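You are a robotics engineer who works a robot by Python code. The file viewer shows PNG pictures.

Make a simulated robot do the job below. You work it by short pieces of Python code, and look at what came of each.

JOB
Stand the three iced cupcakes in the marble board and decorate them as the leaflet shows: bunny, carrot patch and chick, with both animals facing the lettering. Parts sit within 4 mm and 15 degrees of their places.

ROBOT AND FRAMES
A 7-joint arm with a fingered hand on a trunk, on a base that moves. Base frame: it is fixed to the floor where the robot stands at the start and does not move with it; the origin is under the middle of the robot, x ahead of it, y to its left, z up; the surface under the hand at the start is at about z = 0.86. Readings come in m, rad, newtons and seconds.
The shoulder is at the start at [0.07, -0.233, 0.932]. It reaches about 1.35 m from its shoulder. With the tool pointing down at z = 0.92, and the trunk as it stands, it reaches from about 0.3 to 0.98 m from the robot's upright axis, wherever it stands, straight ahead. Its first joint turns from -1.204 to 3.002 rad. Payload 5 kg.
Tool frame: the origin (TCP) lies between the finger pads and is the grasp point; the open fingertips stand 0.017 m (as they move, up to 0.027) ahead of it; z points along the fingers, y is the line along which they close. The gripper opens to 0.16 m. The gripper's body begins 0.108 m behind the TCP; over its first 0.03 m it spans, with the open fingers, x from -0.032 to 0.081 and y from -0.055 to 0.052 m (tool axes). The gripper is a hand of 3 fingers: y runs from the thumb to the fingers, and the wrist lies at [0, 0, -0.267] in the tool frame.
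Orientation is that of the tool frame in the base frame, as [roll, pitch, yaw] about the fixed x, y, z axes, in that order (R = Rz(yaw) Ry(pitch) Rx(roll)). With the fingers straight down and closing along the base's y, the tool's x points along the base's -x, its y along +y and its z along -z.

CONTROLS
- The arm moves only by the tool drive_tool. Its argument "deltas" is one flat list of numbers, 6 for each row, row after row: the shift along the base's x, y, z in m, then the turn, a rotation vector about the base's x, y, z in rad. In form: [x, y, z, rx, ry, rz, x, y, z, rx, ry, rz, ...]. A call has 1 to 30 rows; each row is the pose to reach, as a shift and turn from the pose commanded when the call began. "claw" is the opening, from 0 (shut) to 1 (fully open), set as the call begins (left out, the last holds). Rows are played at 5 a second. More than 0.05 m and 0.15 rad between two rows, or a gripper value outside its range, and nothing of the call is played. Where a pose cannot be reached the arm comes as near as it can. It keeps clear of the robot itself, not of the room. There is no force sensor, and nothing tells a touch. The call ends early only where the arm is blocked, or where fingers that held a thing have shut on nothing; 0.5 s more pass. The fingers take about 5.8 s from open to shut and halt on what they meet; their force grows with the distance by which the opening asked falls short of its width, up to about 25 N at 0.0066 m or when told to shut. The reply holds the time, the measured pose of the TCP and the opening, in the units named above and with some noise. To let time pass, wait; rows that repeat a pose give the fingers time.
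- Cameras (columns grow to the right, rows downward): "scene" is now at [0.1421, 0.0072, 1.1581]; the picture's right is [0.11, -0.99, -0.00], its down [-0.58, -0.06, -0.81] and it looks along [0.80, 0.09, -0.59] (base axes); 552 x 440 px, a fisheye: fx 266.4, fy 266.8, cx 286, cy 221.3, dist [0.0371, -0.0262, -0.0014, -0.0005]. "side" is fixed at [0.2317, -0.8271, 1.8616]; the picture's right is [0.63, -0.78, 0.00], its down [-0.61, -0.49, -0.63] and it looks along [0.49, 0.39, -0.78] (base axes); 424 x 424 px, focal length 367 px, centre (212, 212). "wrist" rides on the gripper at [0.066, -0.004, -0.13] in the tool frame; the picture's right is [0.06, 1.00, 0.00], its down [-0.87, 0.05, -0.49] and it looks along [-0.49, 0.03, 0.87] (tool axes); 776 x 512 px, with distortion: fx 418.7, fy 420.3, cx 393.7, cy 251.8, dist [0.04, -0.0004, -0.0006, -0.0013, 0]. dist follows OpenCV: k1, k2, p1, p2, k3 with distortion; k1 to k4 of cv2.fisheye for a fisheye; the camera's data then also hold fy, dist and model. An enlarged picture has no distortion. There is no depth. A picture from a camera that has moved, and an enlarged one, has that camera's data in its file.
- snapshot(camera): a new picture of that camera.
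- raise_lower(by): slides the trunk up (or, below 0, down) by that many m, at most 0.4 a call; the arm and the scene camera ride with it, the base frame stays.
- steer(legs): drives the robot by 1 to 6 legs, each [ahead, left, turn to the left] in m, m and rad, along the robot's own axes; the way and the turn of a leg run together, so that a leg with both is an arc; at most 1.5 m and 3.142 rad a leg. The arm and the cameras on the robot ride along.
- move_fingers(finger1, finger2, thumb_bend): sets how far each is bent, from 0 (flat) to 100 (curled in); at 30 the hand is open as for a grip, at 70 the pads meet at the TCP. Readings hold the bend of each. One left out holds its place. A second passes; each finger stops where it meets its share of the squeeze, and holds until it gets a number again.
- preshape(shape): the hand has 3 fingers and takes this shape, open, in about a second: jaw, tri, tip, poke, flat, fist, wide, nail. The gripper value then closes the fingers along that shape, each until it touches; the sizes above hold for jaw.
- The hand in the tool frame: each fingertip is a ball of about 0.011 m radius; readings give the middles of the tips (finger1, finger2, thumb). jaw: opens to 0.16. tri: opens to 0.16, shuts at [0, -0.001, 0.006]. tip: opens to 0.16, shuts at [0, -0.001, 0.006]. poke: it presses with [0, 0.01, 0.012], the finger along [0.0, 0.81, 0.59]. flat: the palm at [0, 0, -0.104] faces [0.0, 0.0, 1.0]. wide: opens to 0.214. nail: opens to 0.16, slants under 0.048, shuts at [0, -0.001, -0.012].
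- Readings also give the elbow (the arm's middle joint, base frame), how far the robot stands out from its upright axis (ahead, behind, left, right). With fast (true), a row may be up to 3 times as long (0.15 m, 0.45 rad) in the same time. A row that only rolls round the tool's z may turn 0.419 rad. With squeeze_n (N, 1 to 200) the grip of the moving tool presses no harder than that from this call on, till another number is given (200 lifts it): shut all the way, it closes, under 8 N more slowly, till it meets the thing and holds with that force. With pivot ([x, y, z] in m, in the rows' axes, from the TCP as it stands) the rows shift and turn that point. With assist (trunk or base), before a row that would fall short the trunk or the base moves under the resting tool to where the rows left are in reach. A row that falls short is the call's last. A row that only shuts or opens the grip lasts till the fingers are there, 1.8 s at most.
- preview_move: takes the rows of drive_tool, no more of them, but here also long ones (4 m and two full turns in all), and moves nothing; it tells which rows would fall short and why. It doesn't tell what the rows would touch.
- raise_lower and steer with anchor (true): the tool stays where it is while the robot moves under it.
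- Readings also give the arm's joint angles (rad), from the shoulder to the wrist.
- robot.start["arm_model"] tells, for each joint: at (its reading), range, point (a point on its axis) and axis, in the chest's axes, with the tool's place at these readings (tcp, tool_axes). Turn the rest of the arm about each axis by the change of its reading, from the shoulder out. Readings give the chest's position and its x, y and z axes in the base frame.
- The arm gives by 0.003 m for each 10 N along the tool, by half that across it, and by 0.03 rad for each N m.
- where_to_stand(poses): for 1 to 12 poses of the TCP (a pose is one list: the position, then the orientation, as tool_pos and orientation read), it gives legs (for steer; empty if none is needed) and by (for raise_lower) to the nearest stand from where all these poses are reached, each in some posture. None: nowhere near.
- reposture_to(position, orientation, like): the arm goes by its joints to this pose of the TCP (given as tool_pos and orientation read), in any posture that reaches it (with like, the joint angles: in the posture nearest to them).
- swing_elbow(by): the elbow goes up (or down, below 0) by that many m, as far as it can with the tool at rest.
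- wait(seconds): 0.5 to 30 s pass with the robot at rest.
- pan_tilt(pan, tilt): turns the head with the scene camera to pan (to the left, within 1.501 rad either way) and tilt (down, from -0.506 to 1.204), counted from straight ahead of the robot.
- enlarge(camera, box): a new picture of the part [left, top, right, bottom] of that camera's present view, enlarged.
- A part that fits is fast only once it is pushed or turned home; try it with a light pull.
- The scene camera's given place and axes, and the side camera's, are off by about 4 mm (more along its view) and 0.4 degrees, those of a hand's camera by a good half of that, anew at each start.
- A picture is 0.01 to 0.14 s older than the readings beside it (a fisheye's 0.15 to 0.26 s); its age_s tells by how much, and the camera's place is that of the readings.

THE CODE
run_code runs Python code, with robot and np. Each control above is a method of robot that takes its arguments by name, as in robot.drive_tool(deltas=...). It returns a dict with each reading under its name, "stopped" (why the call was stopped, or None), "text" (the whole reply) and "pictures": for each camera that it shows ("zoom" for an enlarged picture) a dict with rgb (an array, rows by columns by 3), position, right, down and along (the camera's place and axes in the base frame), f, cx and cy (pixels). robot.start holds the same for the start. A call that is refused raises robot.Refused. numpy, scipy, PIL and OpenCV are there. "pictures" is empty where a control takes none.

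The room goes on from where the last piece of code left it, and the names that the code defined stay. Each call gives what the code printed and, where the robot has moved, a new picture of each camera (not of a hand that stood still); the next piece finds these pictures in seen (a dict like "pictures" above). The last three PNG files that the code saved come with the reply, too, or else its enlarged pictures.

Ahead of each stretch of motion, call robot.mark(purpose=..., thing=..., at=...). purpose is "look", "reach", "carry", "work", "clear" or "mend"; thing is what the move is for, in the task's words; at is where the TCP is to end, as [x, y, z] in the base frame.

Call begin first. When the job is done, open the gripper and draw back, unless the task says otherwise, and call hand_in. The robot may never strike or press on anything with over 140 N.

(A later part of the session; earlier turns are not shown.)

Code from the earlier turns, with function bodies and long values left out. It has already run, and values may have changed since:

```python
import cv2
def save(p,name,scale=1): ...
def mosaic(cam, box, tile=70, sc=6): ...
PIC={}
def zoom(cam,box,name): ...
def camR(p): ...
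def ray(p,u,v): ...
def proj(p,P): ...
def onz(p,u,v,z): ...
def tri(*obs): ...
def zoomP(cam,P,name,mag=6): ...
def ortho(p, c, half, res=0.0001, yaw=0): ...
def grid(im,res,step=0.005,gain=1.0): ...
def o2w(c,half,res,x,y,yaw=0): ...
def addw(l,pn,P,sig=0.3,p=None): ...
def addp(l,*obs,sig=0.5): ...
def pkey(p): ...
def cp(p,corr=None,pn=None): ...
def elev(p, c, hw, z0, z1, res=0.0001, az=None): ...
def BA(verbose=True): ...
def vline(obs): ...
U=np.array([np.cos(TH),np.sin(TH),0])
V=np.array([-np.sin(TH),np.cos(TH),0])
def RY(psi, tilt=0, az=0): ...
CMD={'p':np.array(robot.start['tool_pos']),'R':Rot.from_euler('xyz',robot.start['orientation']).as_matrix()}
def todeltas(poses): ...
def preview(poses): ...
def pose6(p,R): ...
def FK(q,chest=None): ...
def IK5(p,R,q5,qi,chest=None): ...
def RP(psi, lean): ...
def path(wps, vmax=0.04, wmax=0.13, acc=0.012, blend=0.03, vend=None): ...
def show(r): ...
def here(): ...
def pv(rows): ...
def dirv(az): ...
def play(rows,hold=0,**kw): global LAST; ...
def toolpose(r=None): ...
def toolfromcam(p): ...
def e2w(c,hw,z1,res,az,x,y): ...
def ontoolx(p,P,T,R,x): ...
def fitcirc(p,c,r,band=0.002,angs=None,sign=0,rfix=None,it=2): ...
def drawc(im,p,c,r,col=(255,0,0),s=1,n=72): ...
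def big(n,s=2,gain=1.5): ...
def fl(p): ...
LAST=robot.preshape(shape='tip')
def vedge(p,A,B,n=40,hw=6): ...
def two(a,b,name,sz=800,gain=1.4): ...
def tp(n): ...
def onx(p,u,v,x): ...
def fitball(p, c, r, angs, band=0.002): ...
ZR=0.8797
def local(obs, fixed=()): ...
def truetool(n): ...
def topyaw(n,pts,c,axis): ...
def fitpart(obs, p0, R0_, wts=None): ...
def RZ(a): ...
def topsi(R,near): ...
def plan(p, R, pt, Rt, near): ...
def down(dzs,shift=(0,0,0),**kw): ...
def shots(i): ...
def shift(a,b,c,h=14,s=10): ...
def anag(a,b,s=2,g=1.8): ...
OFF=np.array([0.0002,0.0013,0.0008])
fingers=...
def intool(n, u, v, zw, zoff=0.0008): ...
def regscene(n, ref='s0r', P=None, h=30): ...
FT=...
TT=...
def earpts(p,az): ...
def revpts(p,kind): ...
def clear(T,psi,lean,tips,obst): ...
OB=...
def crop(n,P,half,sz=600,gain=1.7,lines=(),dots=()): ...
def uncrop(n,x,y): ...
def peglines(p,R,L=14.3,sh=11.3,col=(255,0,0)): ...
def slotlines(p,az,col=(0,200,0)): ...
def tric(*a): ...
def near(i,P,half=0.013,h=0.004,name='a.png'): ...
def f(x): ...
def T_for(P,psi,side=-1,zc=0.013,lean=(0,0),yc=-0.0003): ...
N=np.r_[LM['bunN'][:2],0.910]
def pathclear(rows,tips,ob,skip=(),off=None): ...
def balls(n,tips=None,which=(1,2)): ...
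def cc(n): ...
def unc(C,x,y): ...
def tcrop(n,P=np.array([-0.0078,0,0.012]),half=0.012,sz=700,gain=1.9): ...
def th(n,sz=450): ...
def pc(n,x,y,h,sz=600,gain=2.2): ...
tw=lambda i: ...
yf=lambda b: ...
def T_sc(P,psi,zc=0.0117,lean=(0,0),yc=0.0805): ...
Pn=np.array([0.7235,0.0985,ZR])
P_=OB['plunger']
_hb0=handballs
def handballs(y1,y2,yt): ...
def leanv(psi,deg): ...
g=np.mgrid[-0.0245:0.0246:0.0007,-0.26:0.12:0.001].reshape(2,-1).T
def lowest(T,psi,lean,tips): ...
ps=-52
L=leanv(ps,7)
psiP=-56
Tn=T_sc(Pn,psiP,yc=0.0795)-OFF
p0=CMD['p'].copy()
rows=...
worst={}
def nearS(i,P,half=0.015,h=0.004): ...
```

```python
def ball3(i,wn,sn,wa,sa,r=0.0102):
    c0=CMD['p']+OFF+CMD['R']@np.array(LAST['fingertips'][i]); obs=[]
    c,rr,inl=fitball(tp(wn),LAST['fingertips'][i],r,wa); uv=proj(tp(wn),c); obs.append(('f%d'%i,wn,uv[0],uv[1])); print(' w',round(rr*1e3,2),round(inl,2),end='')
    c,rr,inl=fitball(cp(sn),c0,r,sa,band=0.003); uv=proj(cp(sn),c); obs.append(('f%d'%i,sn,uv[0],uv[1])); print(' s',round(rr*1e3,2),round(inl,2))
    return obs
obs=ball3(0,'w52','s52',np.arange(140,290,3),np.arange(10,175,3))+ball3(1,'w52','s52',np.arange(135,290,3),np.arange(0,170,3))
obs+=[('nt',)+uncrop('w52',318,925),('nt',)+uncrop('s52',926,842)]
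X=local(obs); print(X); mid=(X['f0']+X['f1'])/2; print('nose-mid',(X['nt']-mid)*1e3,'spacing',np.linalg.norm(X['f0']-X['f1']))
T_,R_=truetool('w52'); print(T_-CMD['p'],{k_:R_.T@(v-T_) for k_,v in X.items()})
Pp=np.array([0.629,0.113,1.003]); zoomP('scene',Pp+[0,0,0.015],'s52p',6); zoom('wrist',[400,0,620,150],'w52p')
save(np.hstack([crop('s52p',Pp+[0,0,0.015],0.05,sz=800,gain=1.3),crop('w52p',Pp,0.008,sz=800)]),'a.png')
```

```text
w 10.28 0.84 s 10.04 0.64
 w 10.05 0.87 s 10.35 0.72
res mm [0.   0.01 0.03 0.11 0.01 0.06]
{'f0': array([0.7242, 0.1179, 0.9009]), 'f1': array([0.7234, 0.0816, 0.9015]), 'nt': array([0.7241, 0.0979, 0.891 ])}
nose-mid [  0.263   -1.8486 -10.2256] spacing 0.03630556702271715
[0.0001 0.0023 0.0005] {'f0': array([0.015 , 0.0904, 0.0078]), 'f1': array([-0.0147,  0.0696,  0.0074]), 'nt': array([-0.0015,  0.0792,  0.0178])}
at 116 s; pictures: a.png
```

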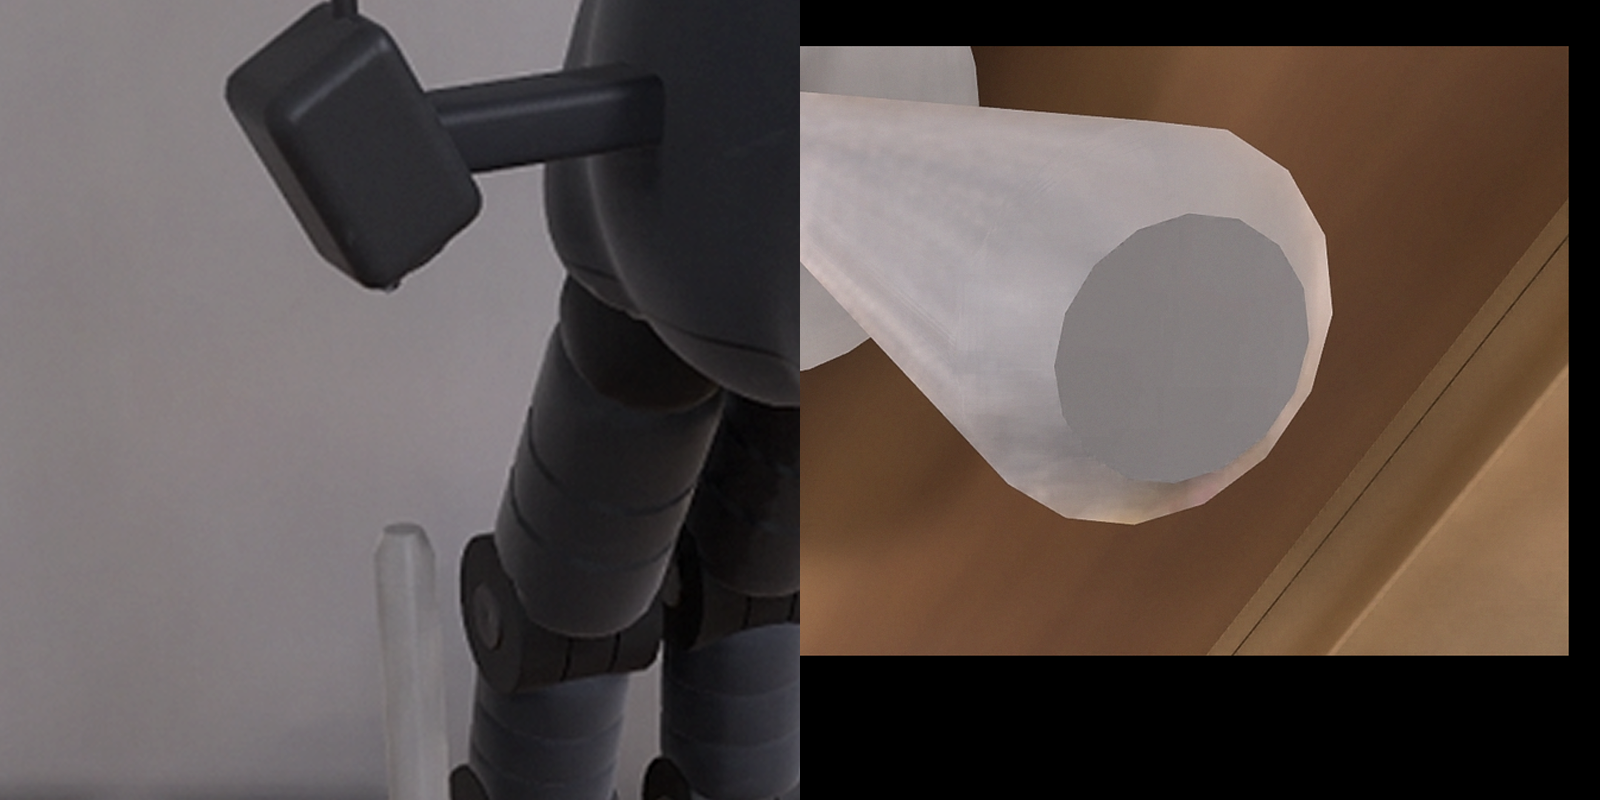

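```python
robot.mark(purpose='reach',thing='bunny nose',at=fl(CMD['p']+[0.0003,-0.0017,-0.011]))
down((2.5,7,10,11),shift=(0.0003,-0.0017,0))
Pn=np.array([0.7241,0.0975,ZR])
nearS(53,Pn+[0,0,0.005],half=0.02)
```

```text
t 116.8 stopped None pos [0.6562, 0.0526, 0.8991] err mm [-1.5  1.6  1.9] rot deg [-0.28 -0.3  -0.13] w 0.0888
  tips [[0.0145, 0.0907, 0.0059], [-0.0148, 0.0695, 0.0075], [-0.0008, -0.0124, 0.0057]] bend [30.0, 40.0, 70.0] q [2.403, 0.248, -1.965, 1.833, -1.199, 0.724, 2.539] elbow [0.4538, -0.3367, 1.3297] chest [0.0035, -0.0016, 0.9316]
  !! joints allow a turn about the tool's z of [0.524, -5.76]
at 117 s; pictures: scene, wrist, side, a.png
```

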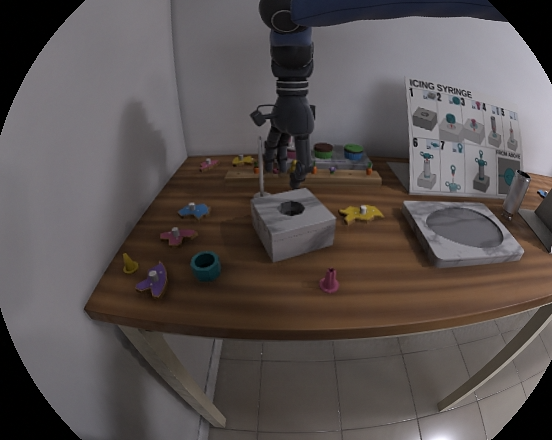

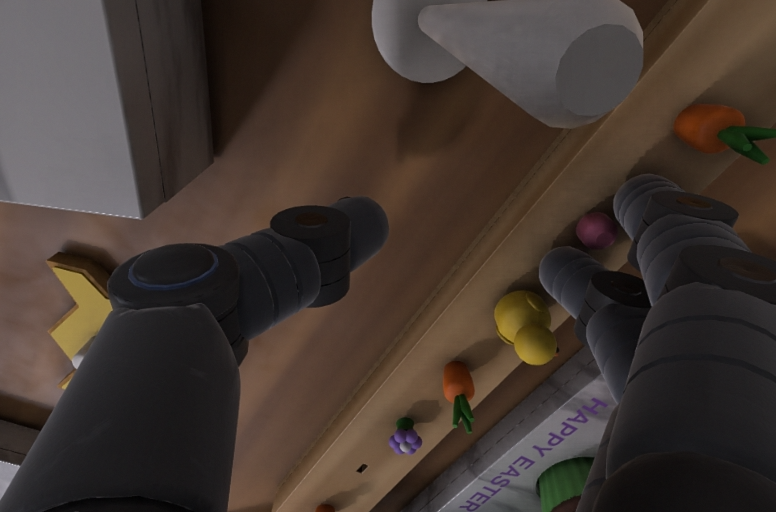

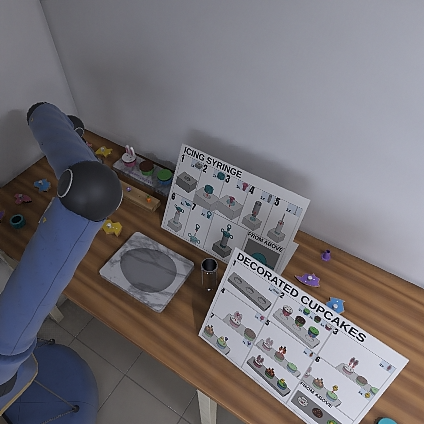

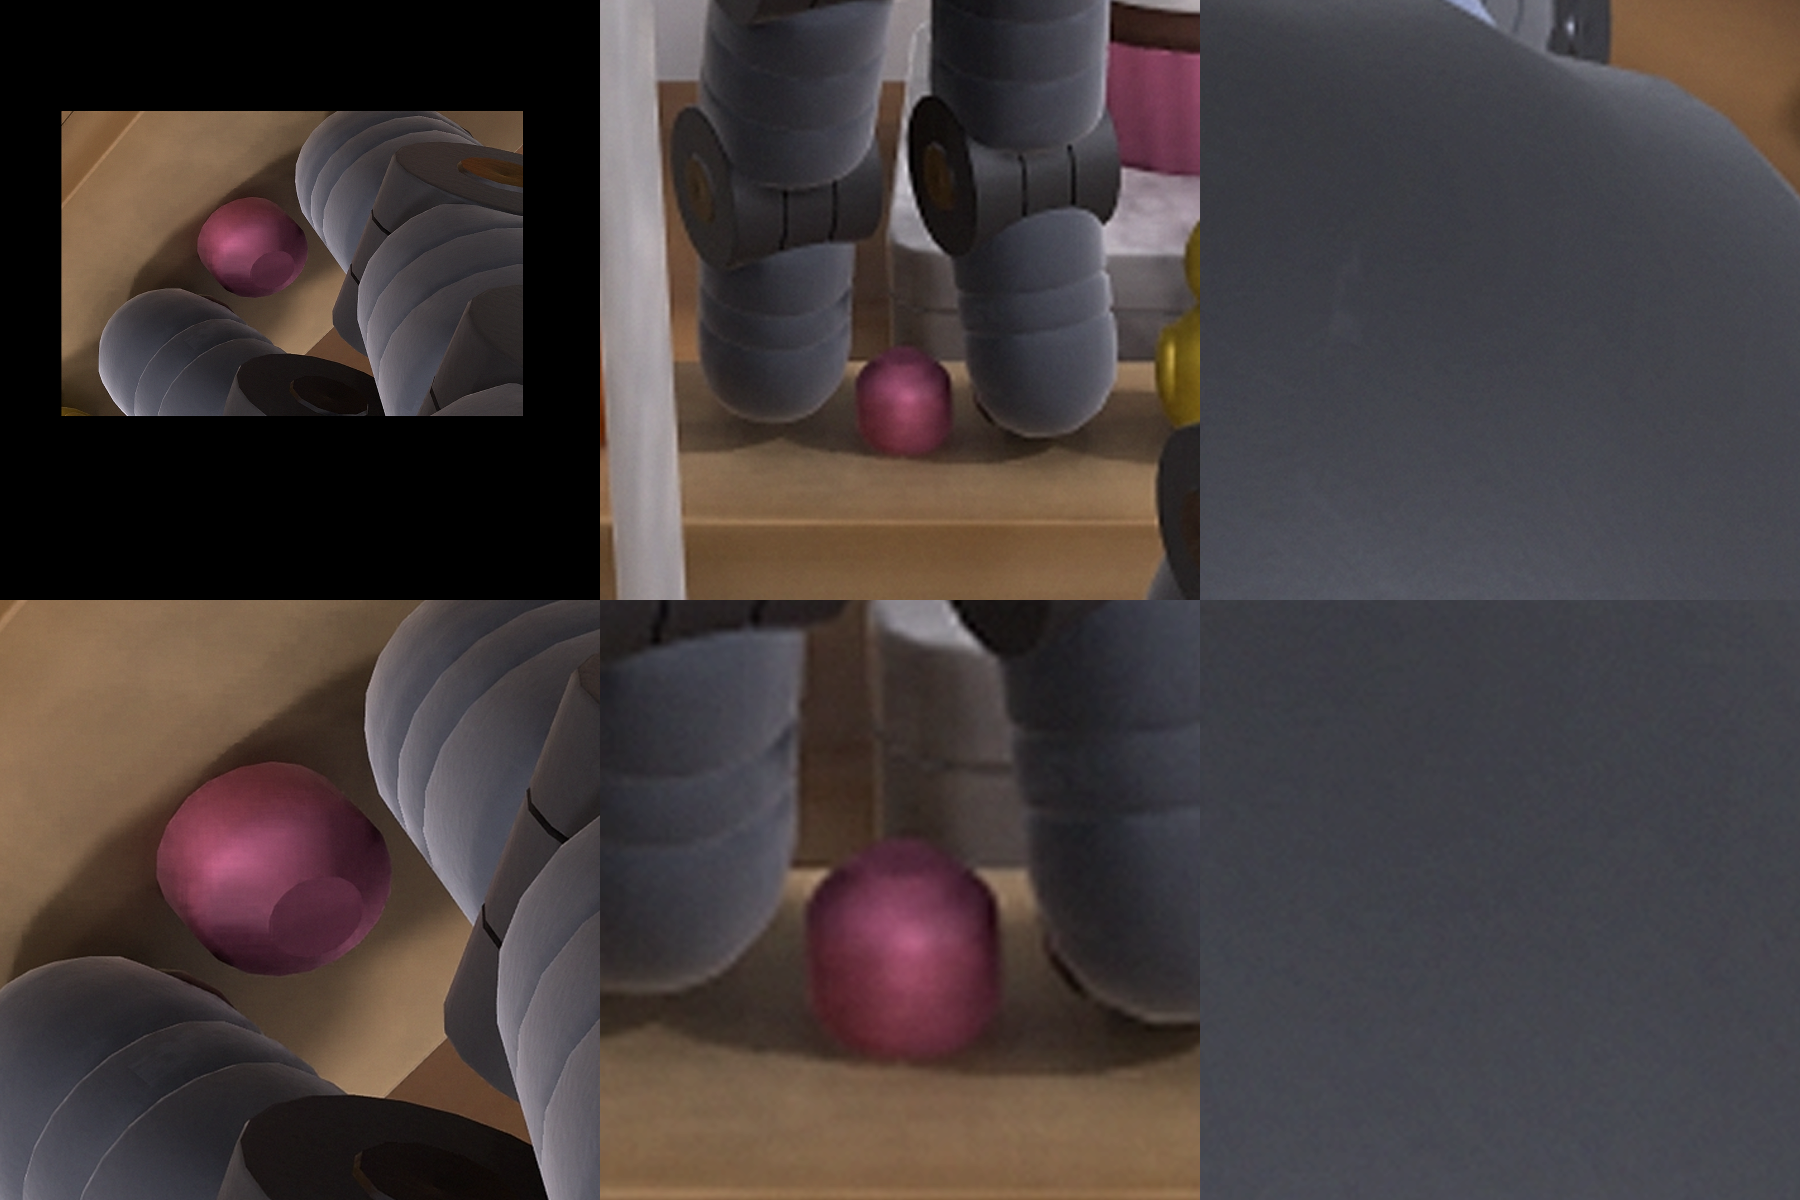

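```python
obs=ball3(0,'w53','s53',np.arange(140,250,3),np.arange(10,175,3))+ball3(1,'w53','s53',np.arange(135,290,3),np.arange(0,170,3))
obs+=[('nt',)+uncrop('w53',315,914),('nt',)+uncrop('s53',905,859)]
X=local(obs); print(X); mid=(X['f0']+X['f1'])/2; print('nose-mid',(X['nt']-mid)*1e3,'spacing',np.linalg.norm(X['f0']-X['f1']))
T_,R_=truetool('w53'); print(T_-CMD['p'],{k_:R_.T@(v-T_) for k_,v in X.items()})
```

```text
w 10.51 0.89 s 9.84 0.75
 w 10.1 0.88 s 10.22 0.77
res mm [0.01 0.06 0.01 0.05 0.02 0.09]
{'f0': array([0.7242, 0.1155, 0.8917]), 'f1': array([0.7234, 0.0791, 0.8922]), 'nt': array([0.7234, 0.0974, 0.8919])}
nose-mid [-0.3544  0.14   -0.0706] spacing 0.036399732061673004
[-0.0005  0.0013  0.0025] {'f0': array([0.0149, 0.0908, 0.0079]), 'f1': array([-0.0148,  0.0698,  0.0076]), 'nt': array([0.0004, 0.0801, 0.0078])}
at 117 s; pictures: none, as the robot has not moved
```

```python
down((1.5,),shift=(-0.0002,0,0))
fingers(finger1=33.3,finger2=37.2)
nearS(54,Pn+[0,0,0.005],half=0.02)
```

```text
t 117.4 stopped None pos [0.657, 0.0522, 0.8987] err mm [-0.5  1.2  3. ] rot deg [ 0.08 -0.33 -0.13] w 0.0886
  tips [[0.0145, 0.0907, 0.0059], [-0.0148, 0.0713, 0.0053], [-0.0008, -0.0124, 0.0057]] bend [30.0, 40.0, 70.0] q [2.4, 0.251, -1.963, 1.838, -1.196, 0.719, 2.543] elbow [0.4555, -0.3415, 1.3293] chest [0.0038, -0.0031, 0.93]
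  !! joints allow a turn about the tool's z of [0.524, -5.76]
t 118.7 stopped None pos [0.6573, 0.0525, 0.8984] err mm [-0.2  1.5  2.7] rot deg [ 0.11 -0.17 -0.13] w 0.0849
  tips [[0.0148, 0.0873, 0.0065], [-0.0153, 0.0758, 0.005], [-0.0008, -0.0124, 0.0057]] bend [32.0, 37.0, 70.0] q [2.398, 0.251, -1.963, 1.836, -1.196, 0.719, 2.543] elbow [0.4538, -0.3386, 1.3302] chest [0.004, -0.003, 0.93]
at 119 s; pictures: scene, wrist, side, a.png
```

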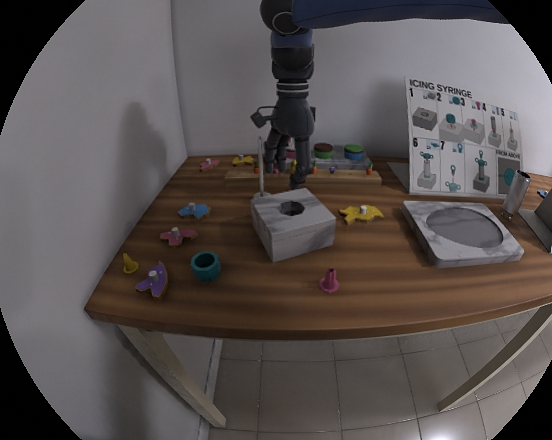

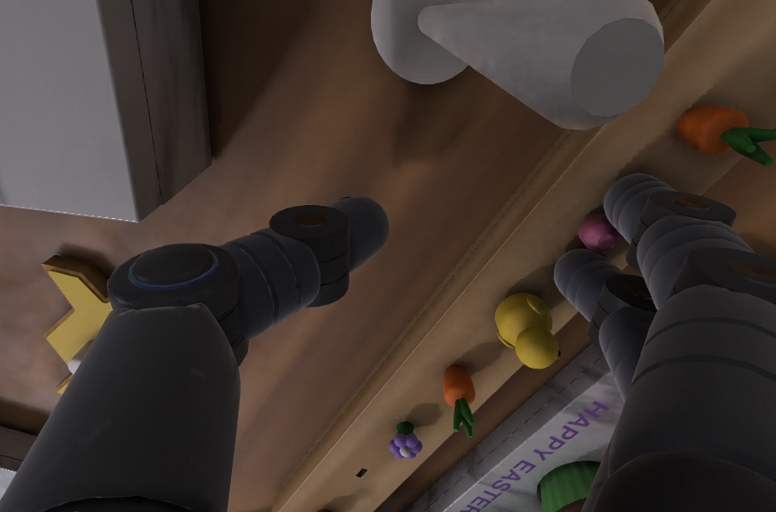

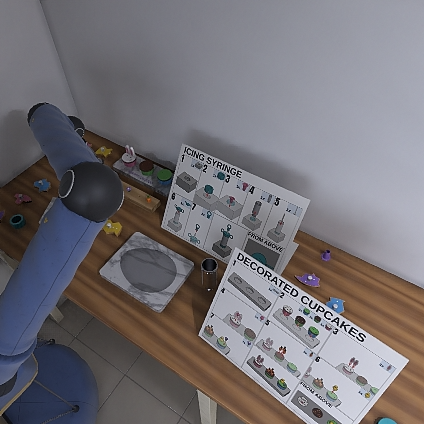

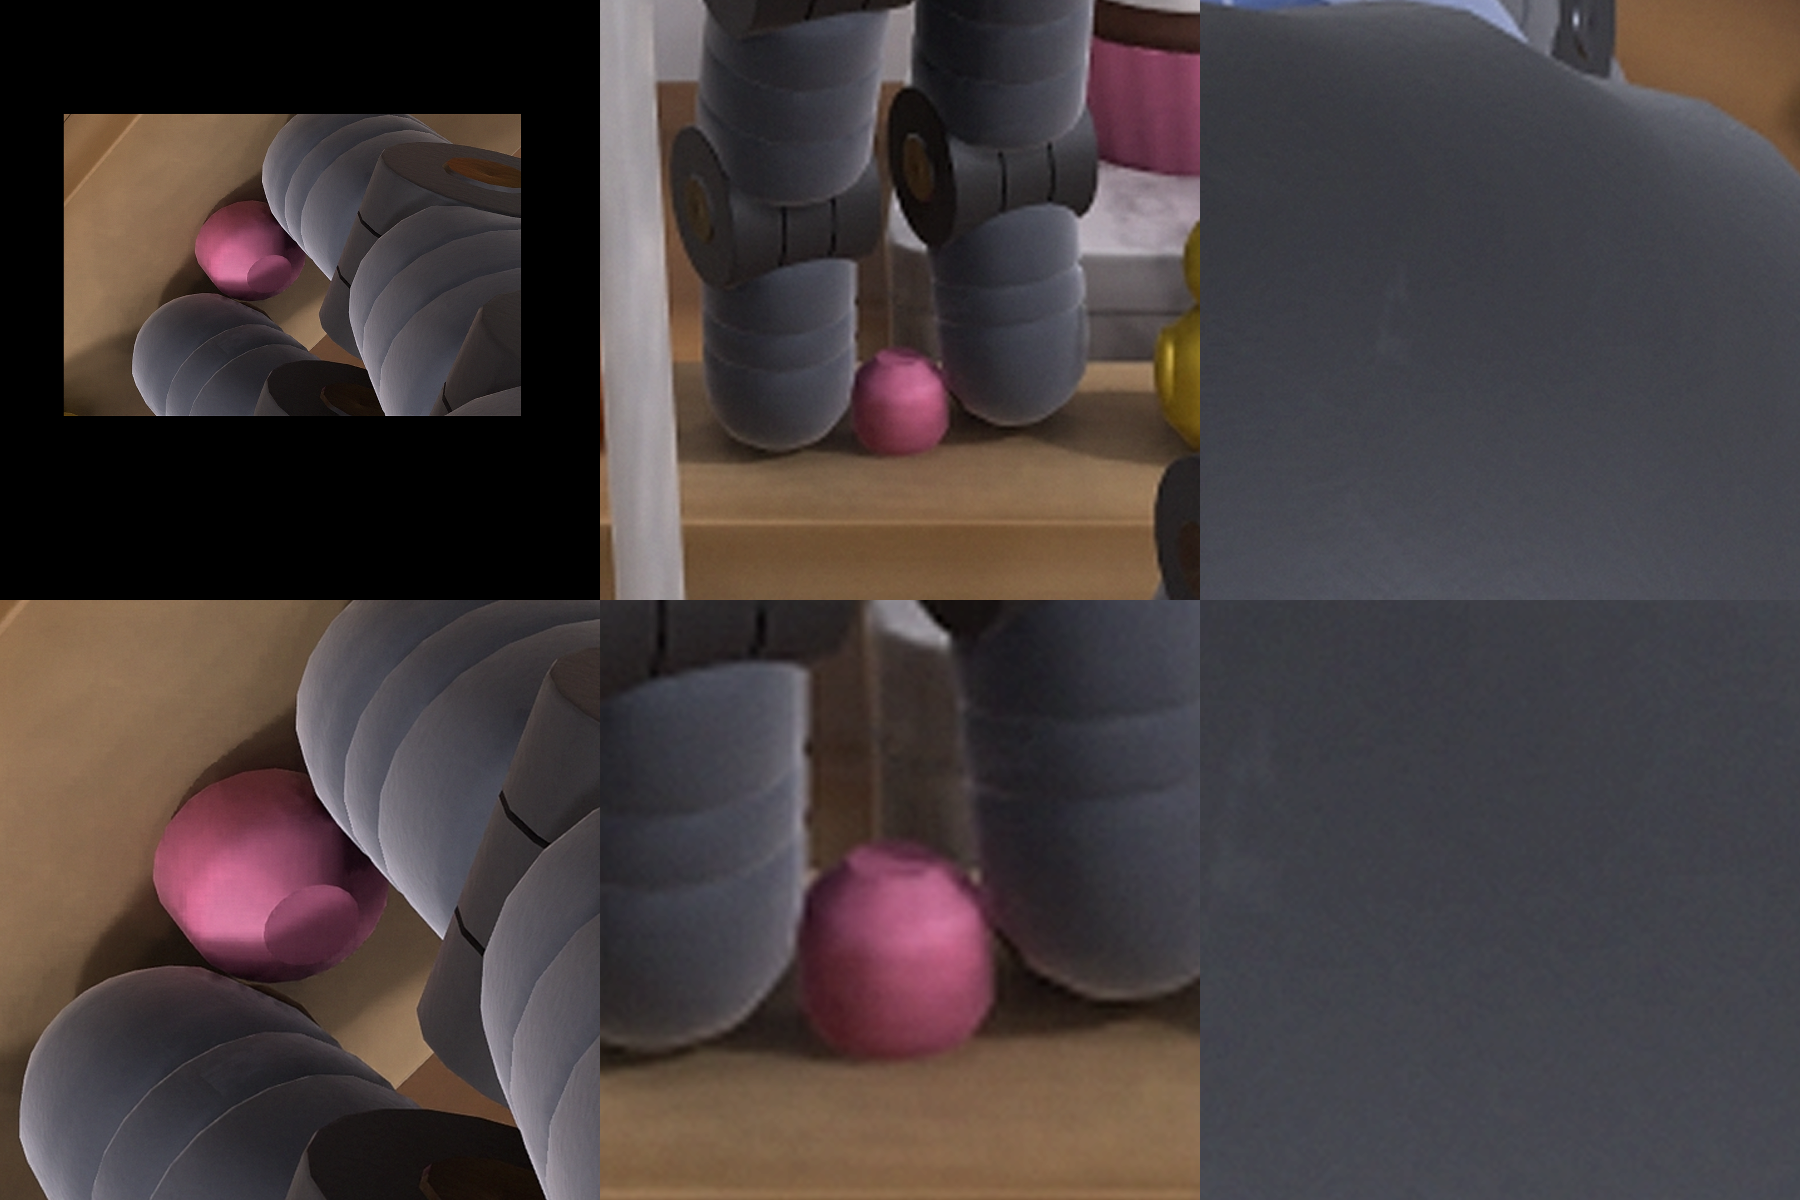

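```python
fingers(finger1=34.6,finger2=36.5)
Tplace=T_sc(N,-56)
robot.mark(purpose='carry',thing='bunny nose',at=fl(Tplace))
down((-3,-7,-9))
nearS(55,Pn+[0,0,0.005],half=0.02)
```

```text
t 120.0 stopped None pos [0.6576, 0.0522, 0.8971] err mm [0.1 1.2 1.4] rot deg [ 0.11 -0.17 -0.13] w 0.0819
  tips [[0.0151, 0.0837, 0.0058], [-0.0145, 0.0788, 0.0051], [-0.0008, -0.0124, 0.0057]] bend [33.0, 36.0, 70.0] q [2.398, 0.251, -1.963, 1.834, -1.196, 0.721, 2.541] elbow [0.4538, -0.3386, 1.3302] chest [0.004, -0.003, 0.93]
t 121.1 stopped None pos [0.6573, 0.0531, 0.9064] err mm [-0.2  2.1  1.7] rot deg [-0.08  0.12 -0.13] w 0.0807
  tips [[0.0157, 0.0821, 0.0056], [-0.0151, 0.0794, 0.0058], [-0.0008, -0.0124, 0.0057]] bend [34.0, 36.0, 70.0] q [2.407, 0.246, -1.962, 1.822, -1.208, 0.738, 2.529] elbow [0.452, -0.3384, 1.3353] chest [0.0041, -0.003, 0.9299]
  !! joints allow a turn about the tool's z of [0.524, -5.76]
at 121 s; pictures: scene, wrist, side, a.png
```

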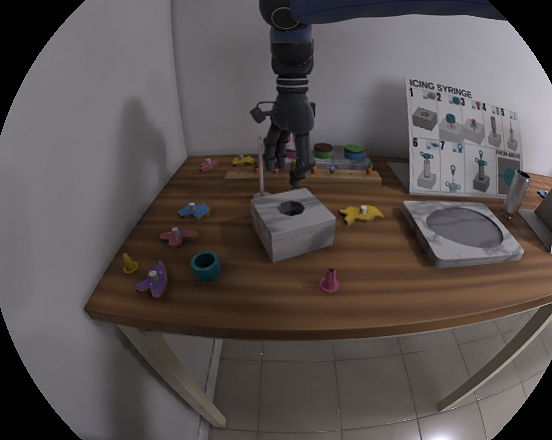

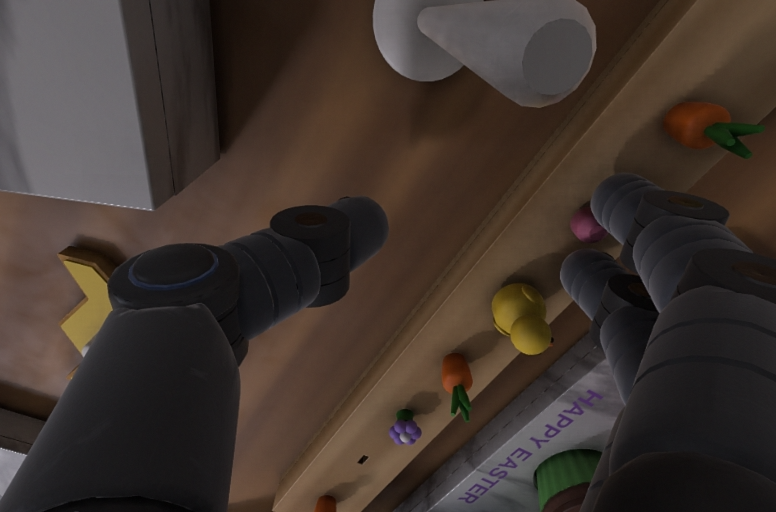

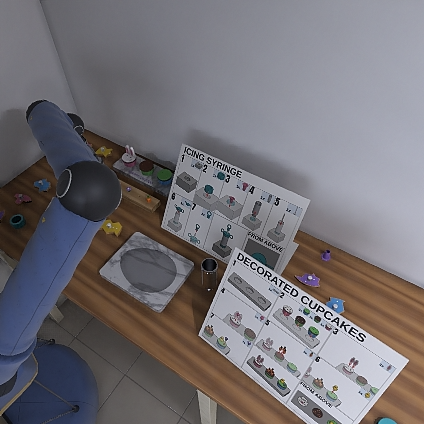

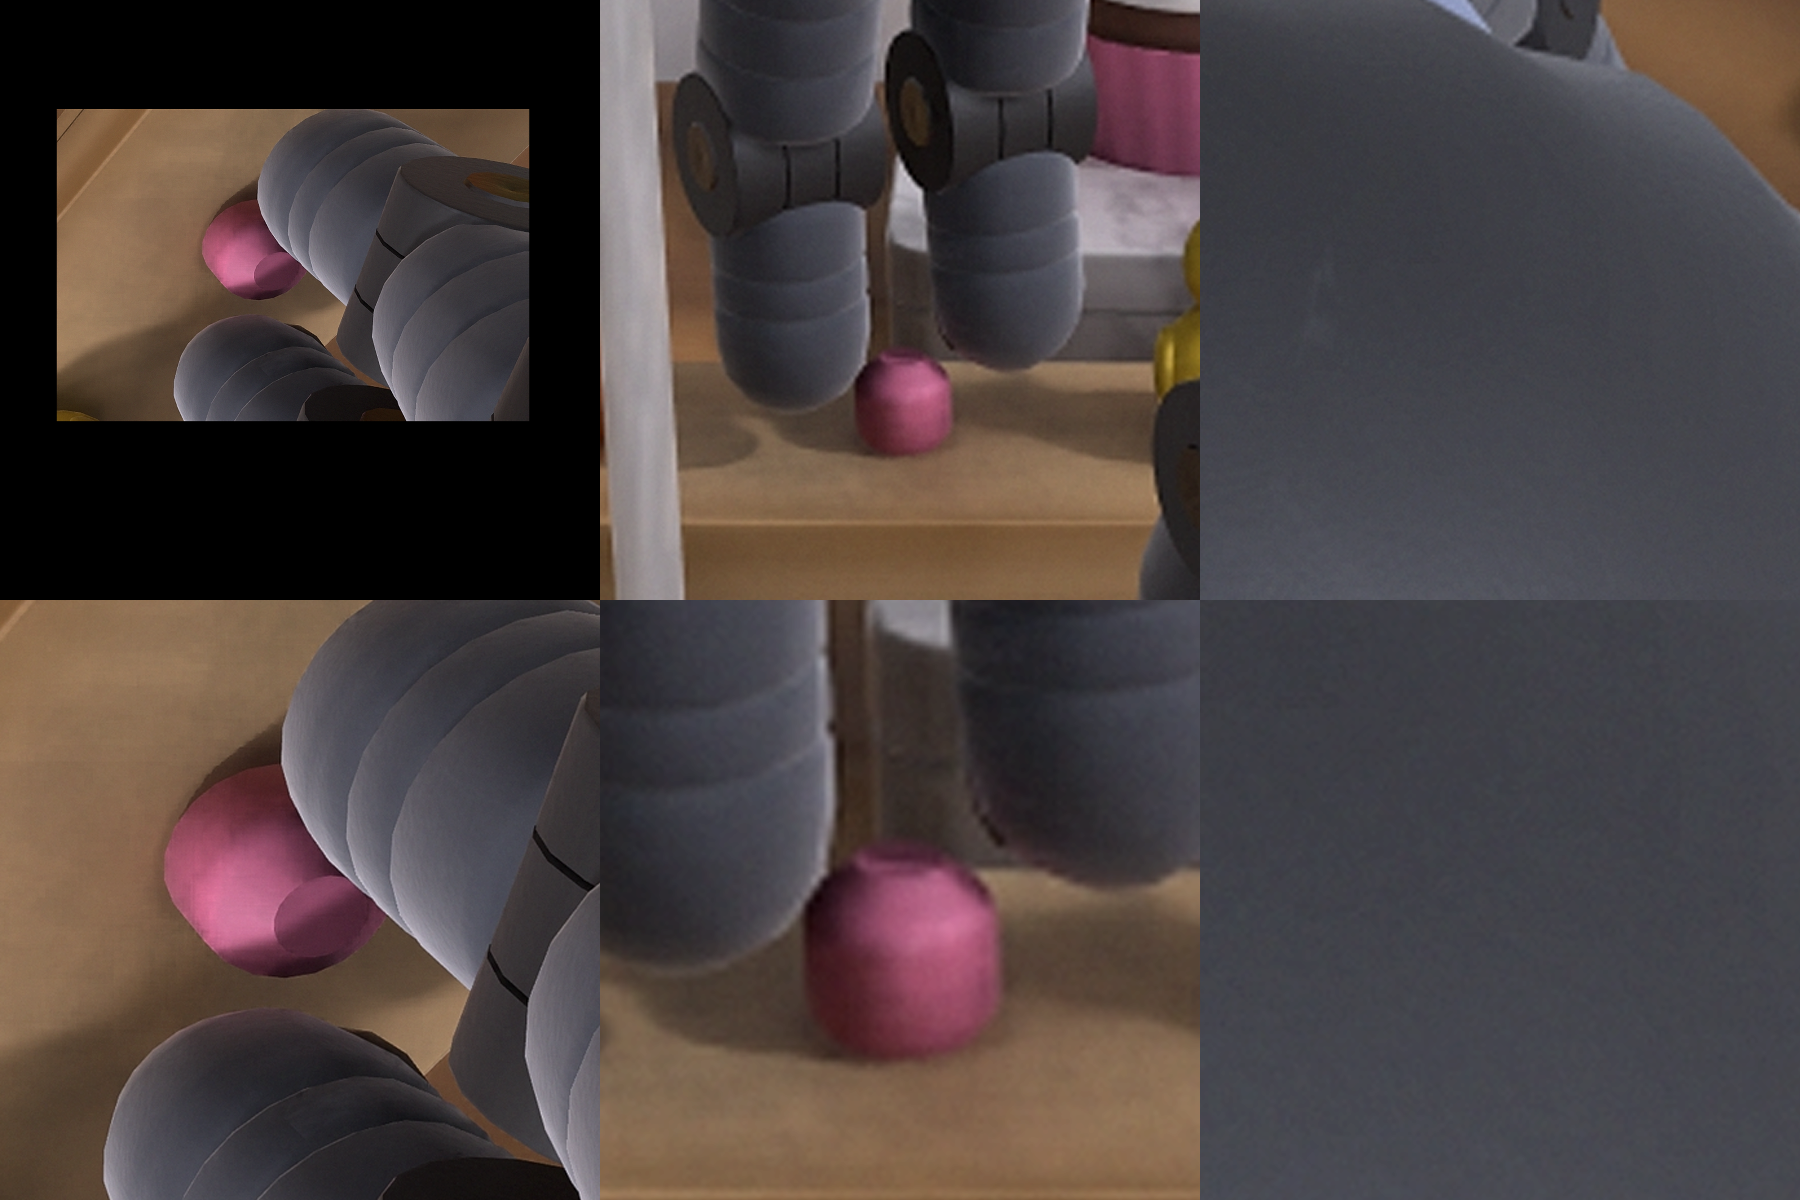

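```python
for i,nw,ns in ((54,(312,923),(893,859)),(55,(321,914),(900,860))):
    tips={54:[[0.0148, 0.0873, 0.0065], [-0.0153, 0.0758, 0.005]],55:LAST['fingertips']}[i]
    keep=LAST['fingertips']; LAST['fingertips']=tips; pk=CMD['p'].copy()
    if i==54: CMD['p']=pk-[0,0,0.008]
    obs=ball3(0,'w%d'%i,'s%d'%i,np.arange(140,250,3),np.arange(10,175,3))+ball3(1,'w%d'%i,'s%d'%i,np.arange(135,290,3),np.arange(0,170,3))
    LAST['fingertips']=keep; CMD['p']=pk
    obs+=[('nt',)+uncrop('w%d'%i,*nw),('nt',)+uncrop('s%d'%i,*ns)]
    X=local(obs); mid=(X['f0']+X['f1'])/2; print('nose-mid',(X['nt']-mid)*1e3,'spacing',np.linalg.norm(X['f0']-X['f1']))
    T_,R_=truetool('w%d'%i); print(X['nt'],{k_:R_.T@(v-T_) for k_,v in X.items()})
```

```text
w 10.45 0.84 s 9.65 0.65
 w 10.13 0.92 s 10.61 0.68
res mm [0.02 0.08 0.04 0.19 0.02 0.08]
nose-mid [-1.4545 -0.6178  1.3573] spacing 0.03138034718878113
[0.7218 0.0974 0.8936] {'f0': array([0.015 , 0.0871, 0.0077]), 'f1': array([-0.0133,  0.074 ,  0.0037]), 'nt': array([0.0012, 0.079 , 0.0043])}
 w 10.16 1.0 s 10.01 0.64
 w 10.12 0.85 s 10.35 0.74
res mm [0.   0.   0.01 0.03 0.01 0.04]
nose-mid [-0.2346 -0.0643 -6.1404] spacing 0.02986252286417769
[0.724  0.0977 0.8916] {'f0': array([0.0147, 0.0826, 0.0084]), 'f1': array([-0.0147,  0.078 ,  0.0066]), 'nt': array([0.0001, 0.0801, 0.0137])}
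at 121 s; pictures: none, as the robot has not moved
```

```python
Pt=np.array([-0.005,0.008,-0.005])
a=np.hstack([tcrop(n,Pt,0.032,600) for n in('w42','w45','w50')])
NT=np.array([0.7238,0.0976,ZR+0.009])
def nc(n,x,y):
    _,u,v=uncrop(n,x,y); s=5.0; M=np.array([[s,0,330-s*u],[0,s,400-s*v]]); return np.clip(cv2.warpAffine(PIC[n]['rgb'],M,(600,600),flags=cv2.INTER_CUBIC).astype(float)*2.2,0,255).astype(np.uint8)
b=np.hstack([nc('w53',315,914),nc('w54',312,923),nc('w55',321,914)])
for im in (a,):
    for y in range(0,600,50): im[y,::4]=(0,255,255)
save(np.vstack([a,b]),'a.png')
```

```text
at 121 s; pictures: a.png
```

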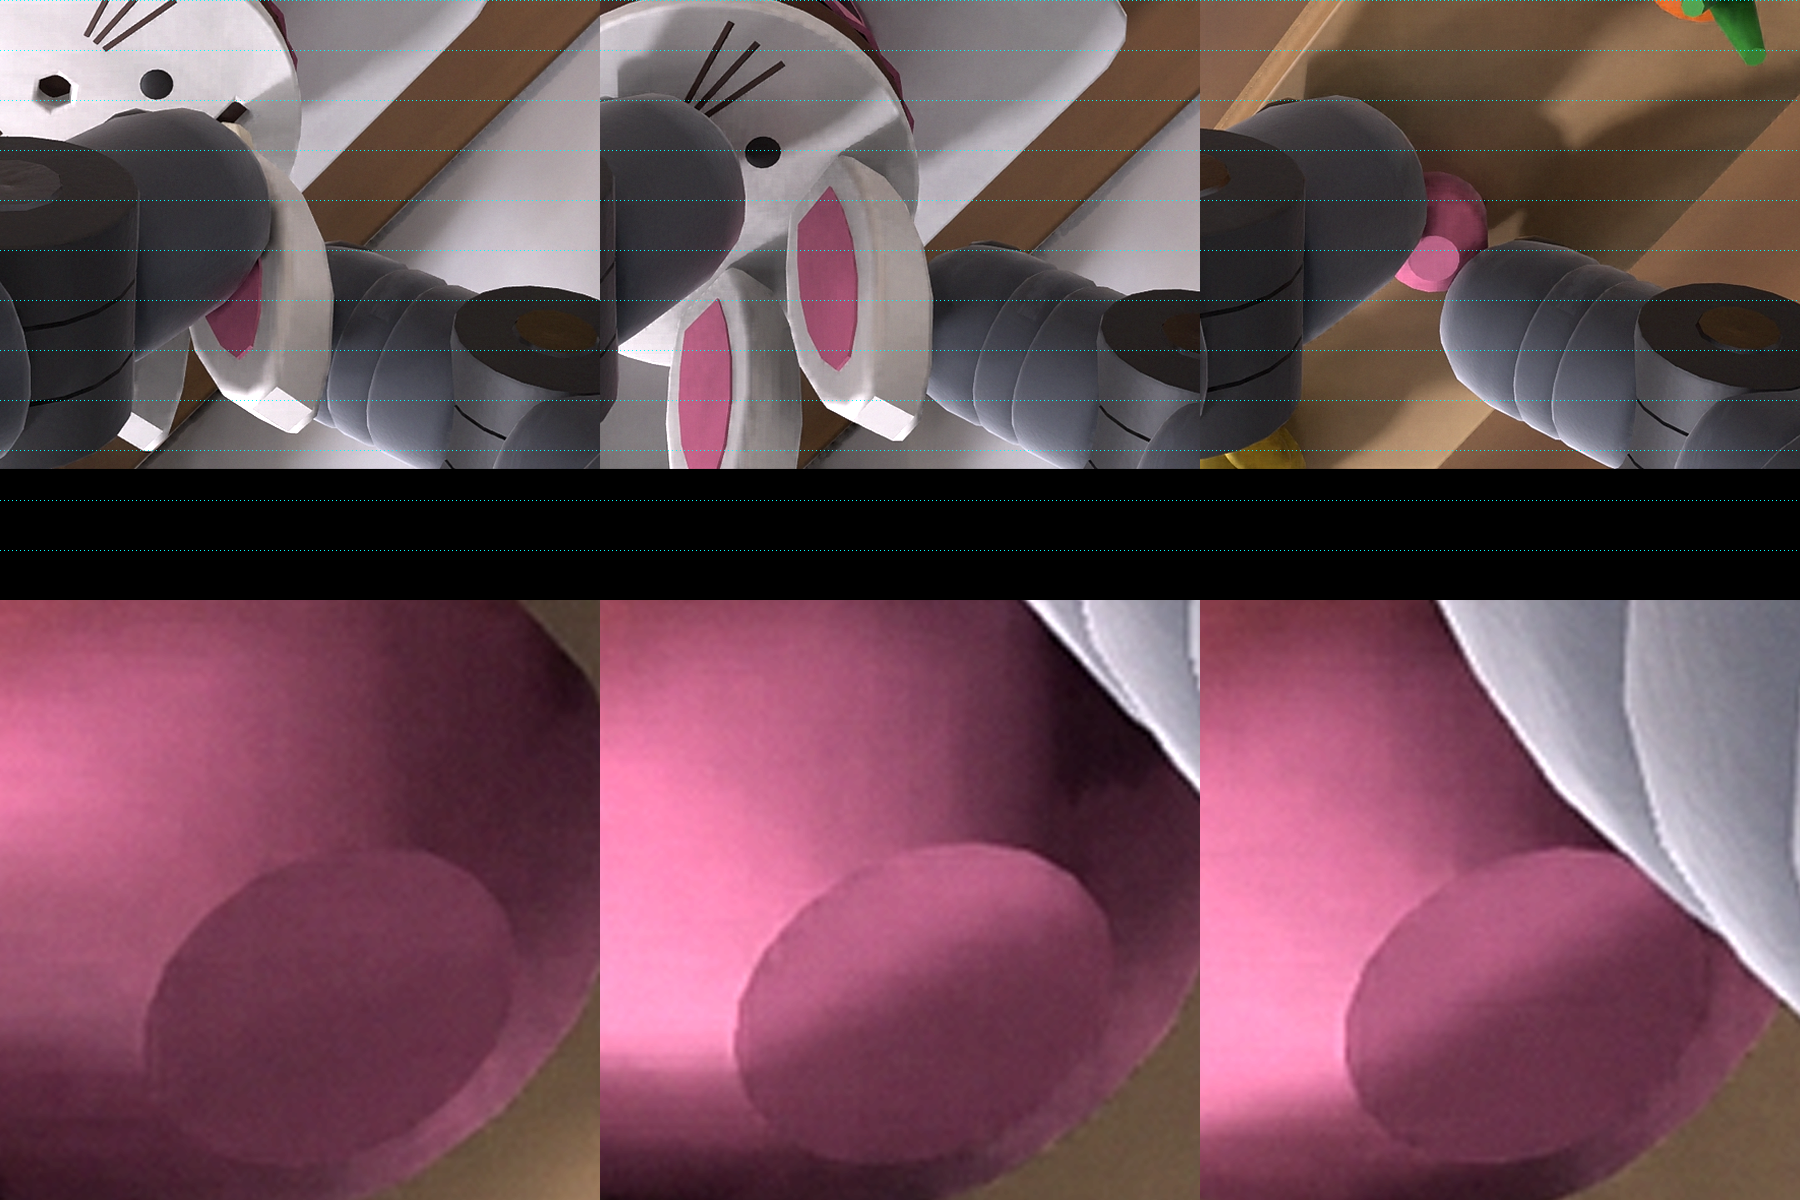

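```python
P0=np.array([0.7241,0.0975,ZR+0.02])
ims={n:crop(n,P0,0.045,sz=900,gain=1.0).astype(np.float32) for n in ('s46','s47','s48','s49','s50','s51','s52','s53','s54','s55')}
def reg(a,b,box):
    x0,y0,x1,y1=box; t=a[y0:y1,x0:x1]; m=25; S=b[max(0,y0-m):y1+m,max(0,x0-m):x1+m]
    r=cv2.matchTemplate(S,t,cv2.TM_CCOEFF_NORMED); r=cv2.resize(r,None,fx=10,fy=10,interpolation=cv2.INTER_CUBIC); y,x=np.unravel_index(r.argmax(),r.shape)
    return np.array([(x+.5)/10-.5-(x0-max(0,x0-m)),(y+.5)/10-.5-(y0-max(0,y0-m))])*0.1,round(float(r.max()),2)
for n in ('s52','s54','s55'):
    print(n,'cake',reg(ims['s53'],ims[n],(760,60,860,320)),'chick',reg(ims['s53'],ims[n],(780,440,860,560)),'nose',reg(ims['s53'],ims[n],(400,560,510,680)),'plunger',reg(ims['s53'],ims[n],(30,400,170,800)))
save(np.clip(np.hstack([ims['s53'],ims['s55']])*1.7,0,255).astype(np.uint8),'a.png')
```

```text
s52 cake (array([-0.465,  0.575]), 1.0) chick (array([-0.685, -2.535]), 0.32) nose (array([0.055, 0.555]), 0.7) plunger (array([-0.325,  0.355]), 0.97)
s54 cake (array([ 0.435, -0.945]), 1.0) chick (array([ 0.595, -0.935]), 0.99) nose (array([ 1.835, -1.025]), 0.87) plunger (array([ 0.565, -0.835]), 0.99)
s55 cake (array([ 0.025, -0.055]), 1.0) chick (array([ 0.055, -0.345]), 0.96) nose (array([ 2.255, -0.165]), 0.83) plunger (array([0.075, 0.235]), 0.98)
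at 121 s; pictures: a.png
```

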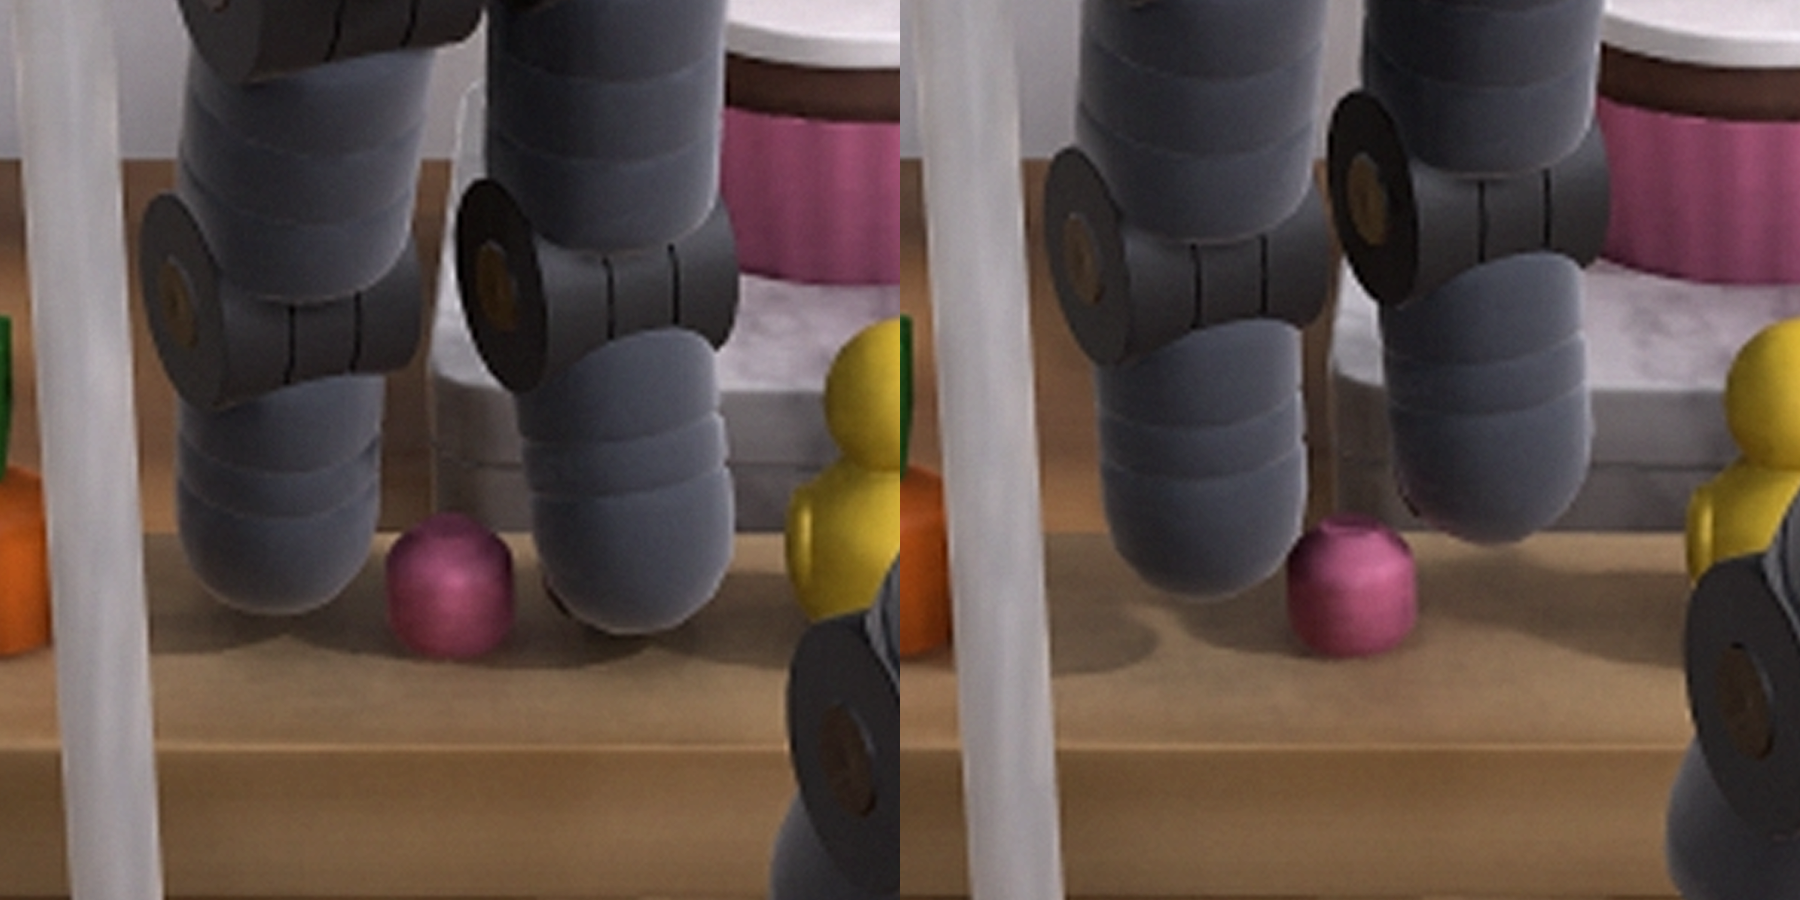

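```python
robot.mark(purpose='mend',thing='bunny nose',at=fl(CMD['p']-[0,0,0.0095]))
down((3,7,9,9.8))
nearS(56,Pn+[0,0,0.005],half=0.02)
```

```text
t 122.1 stopped None pos [0.6573, 0.0535, 0.8978] err mm [-0.2  2.5  2.9] rot deg [ 0.12 -0.38 -0.13] w 0.0812
  tips [[0.0151, 0.0835, 0.0065], [-0.0151, 0.0794, 0.0058], [-0.0008, -0.0124, 0.0057]] bend [34.0, 36.0, 70.0] q [2.403, 0.25, -1.969, 1.84, -1.189, 0.721, 2.546] elbow [0.4526, -0.3368, 1.3317] chest [0.0038, -0.0031, 0.9299]
  !! joints allow a turn about the tool's z of [0.524, -5.76]
at 122 s; pictures: scene, wrist, side, a.png
```

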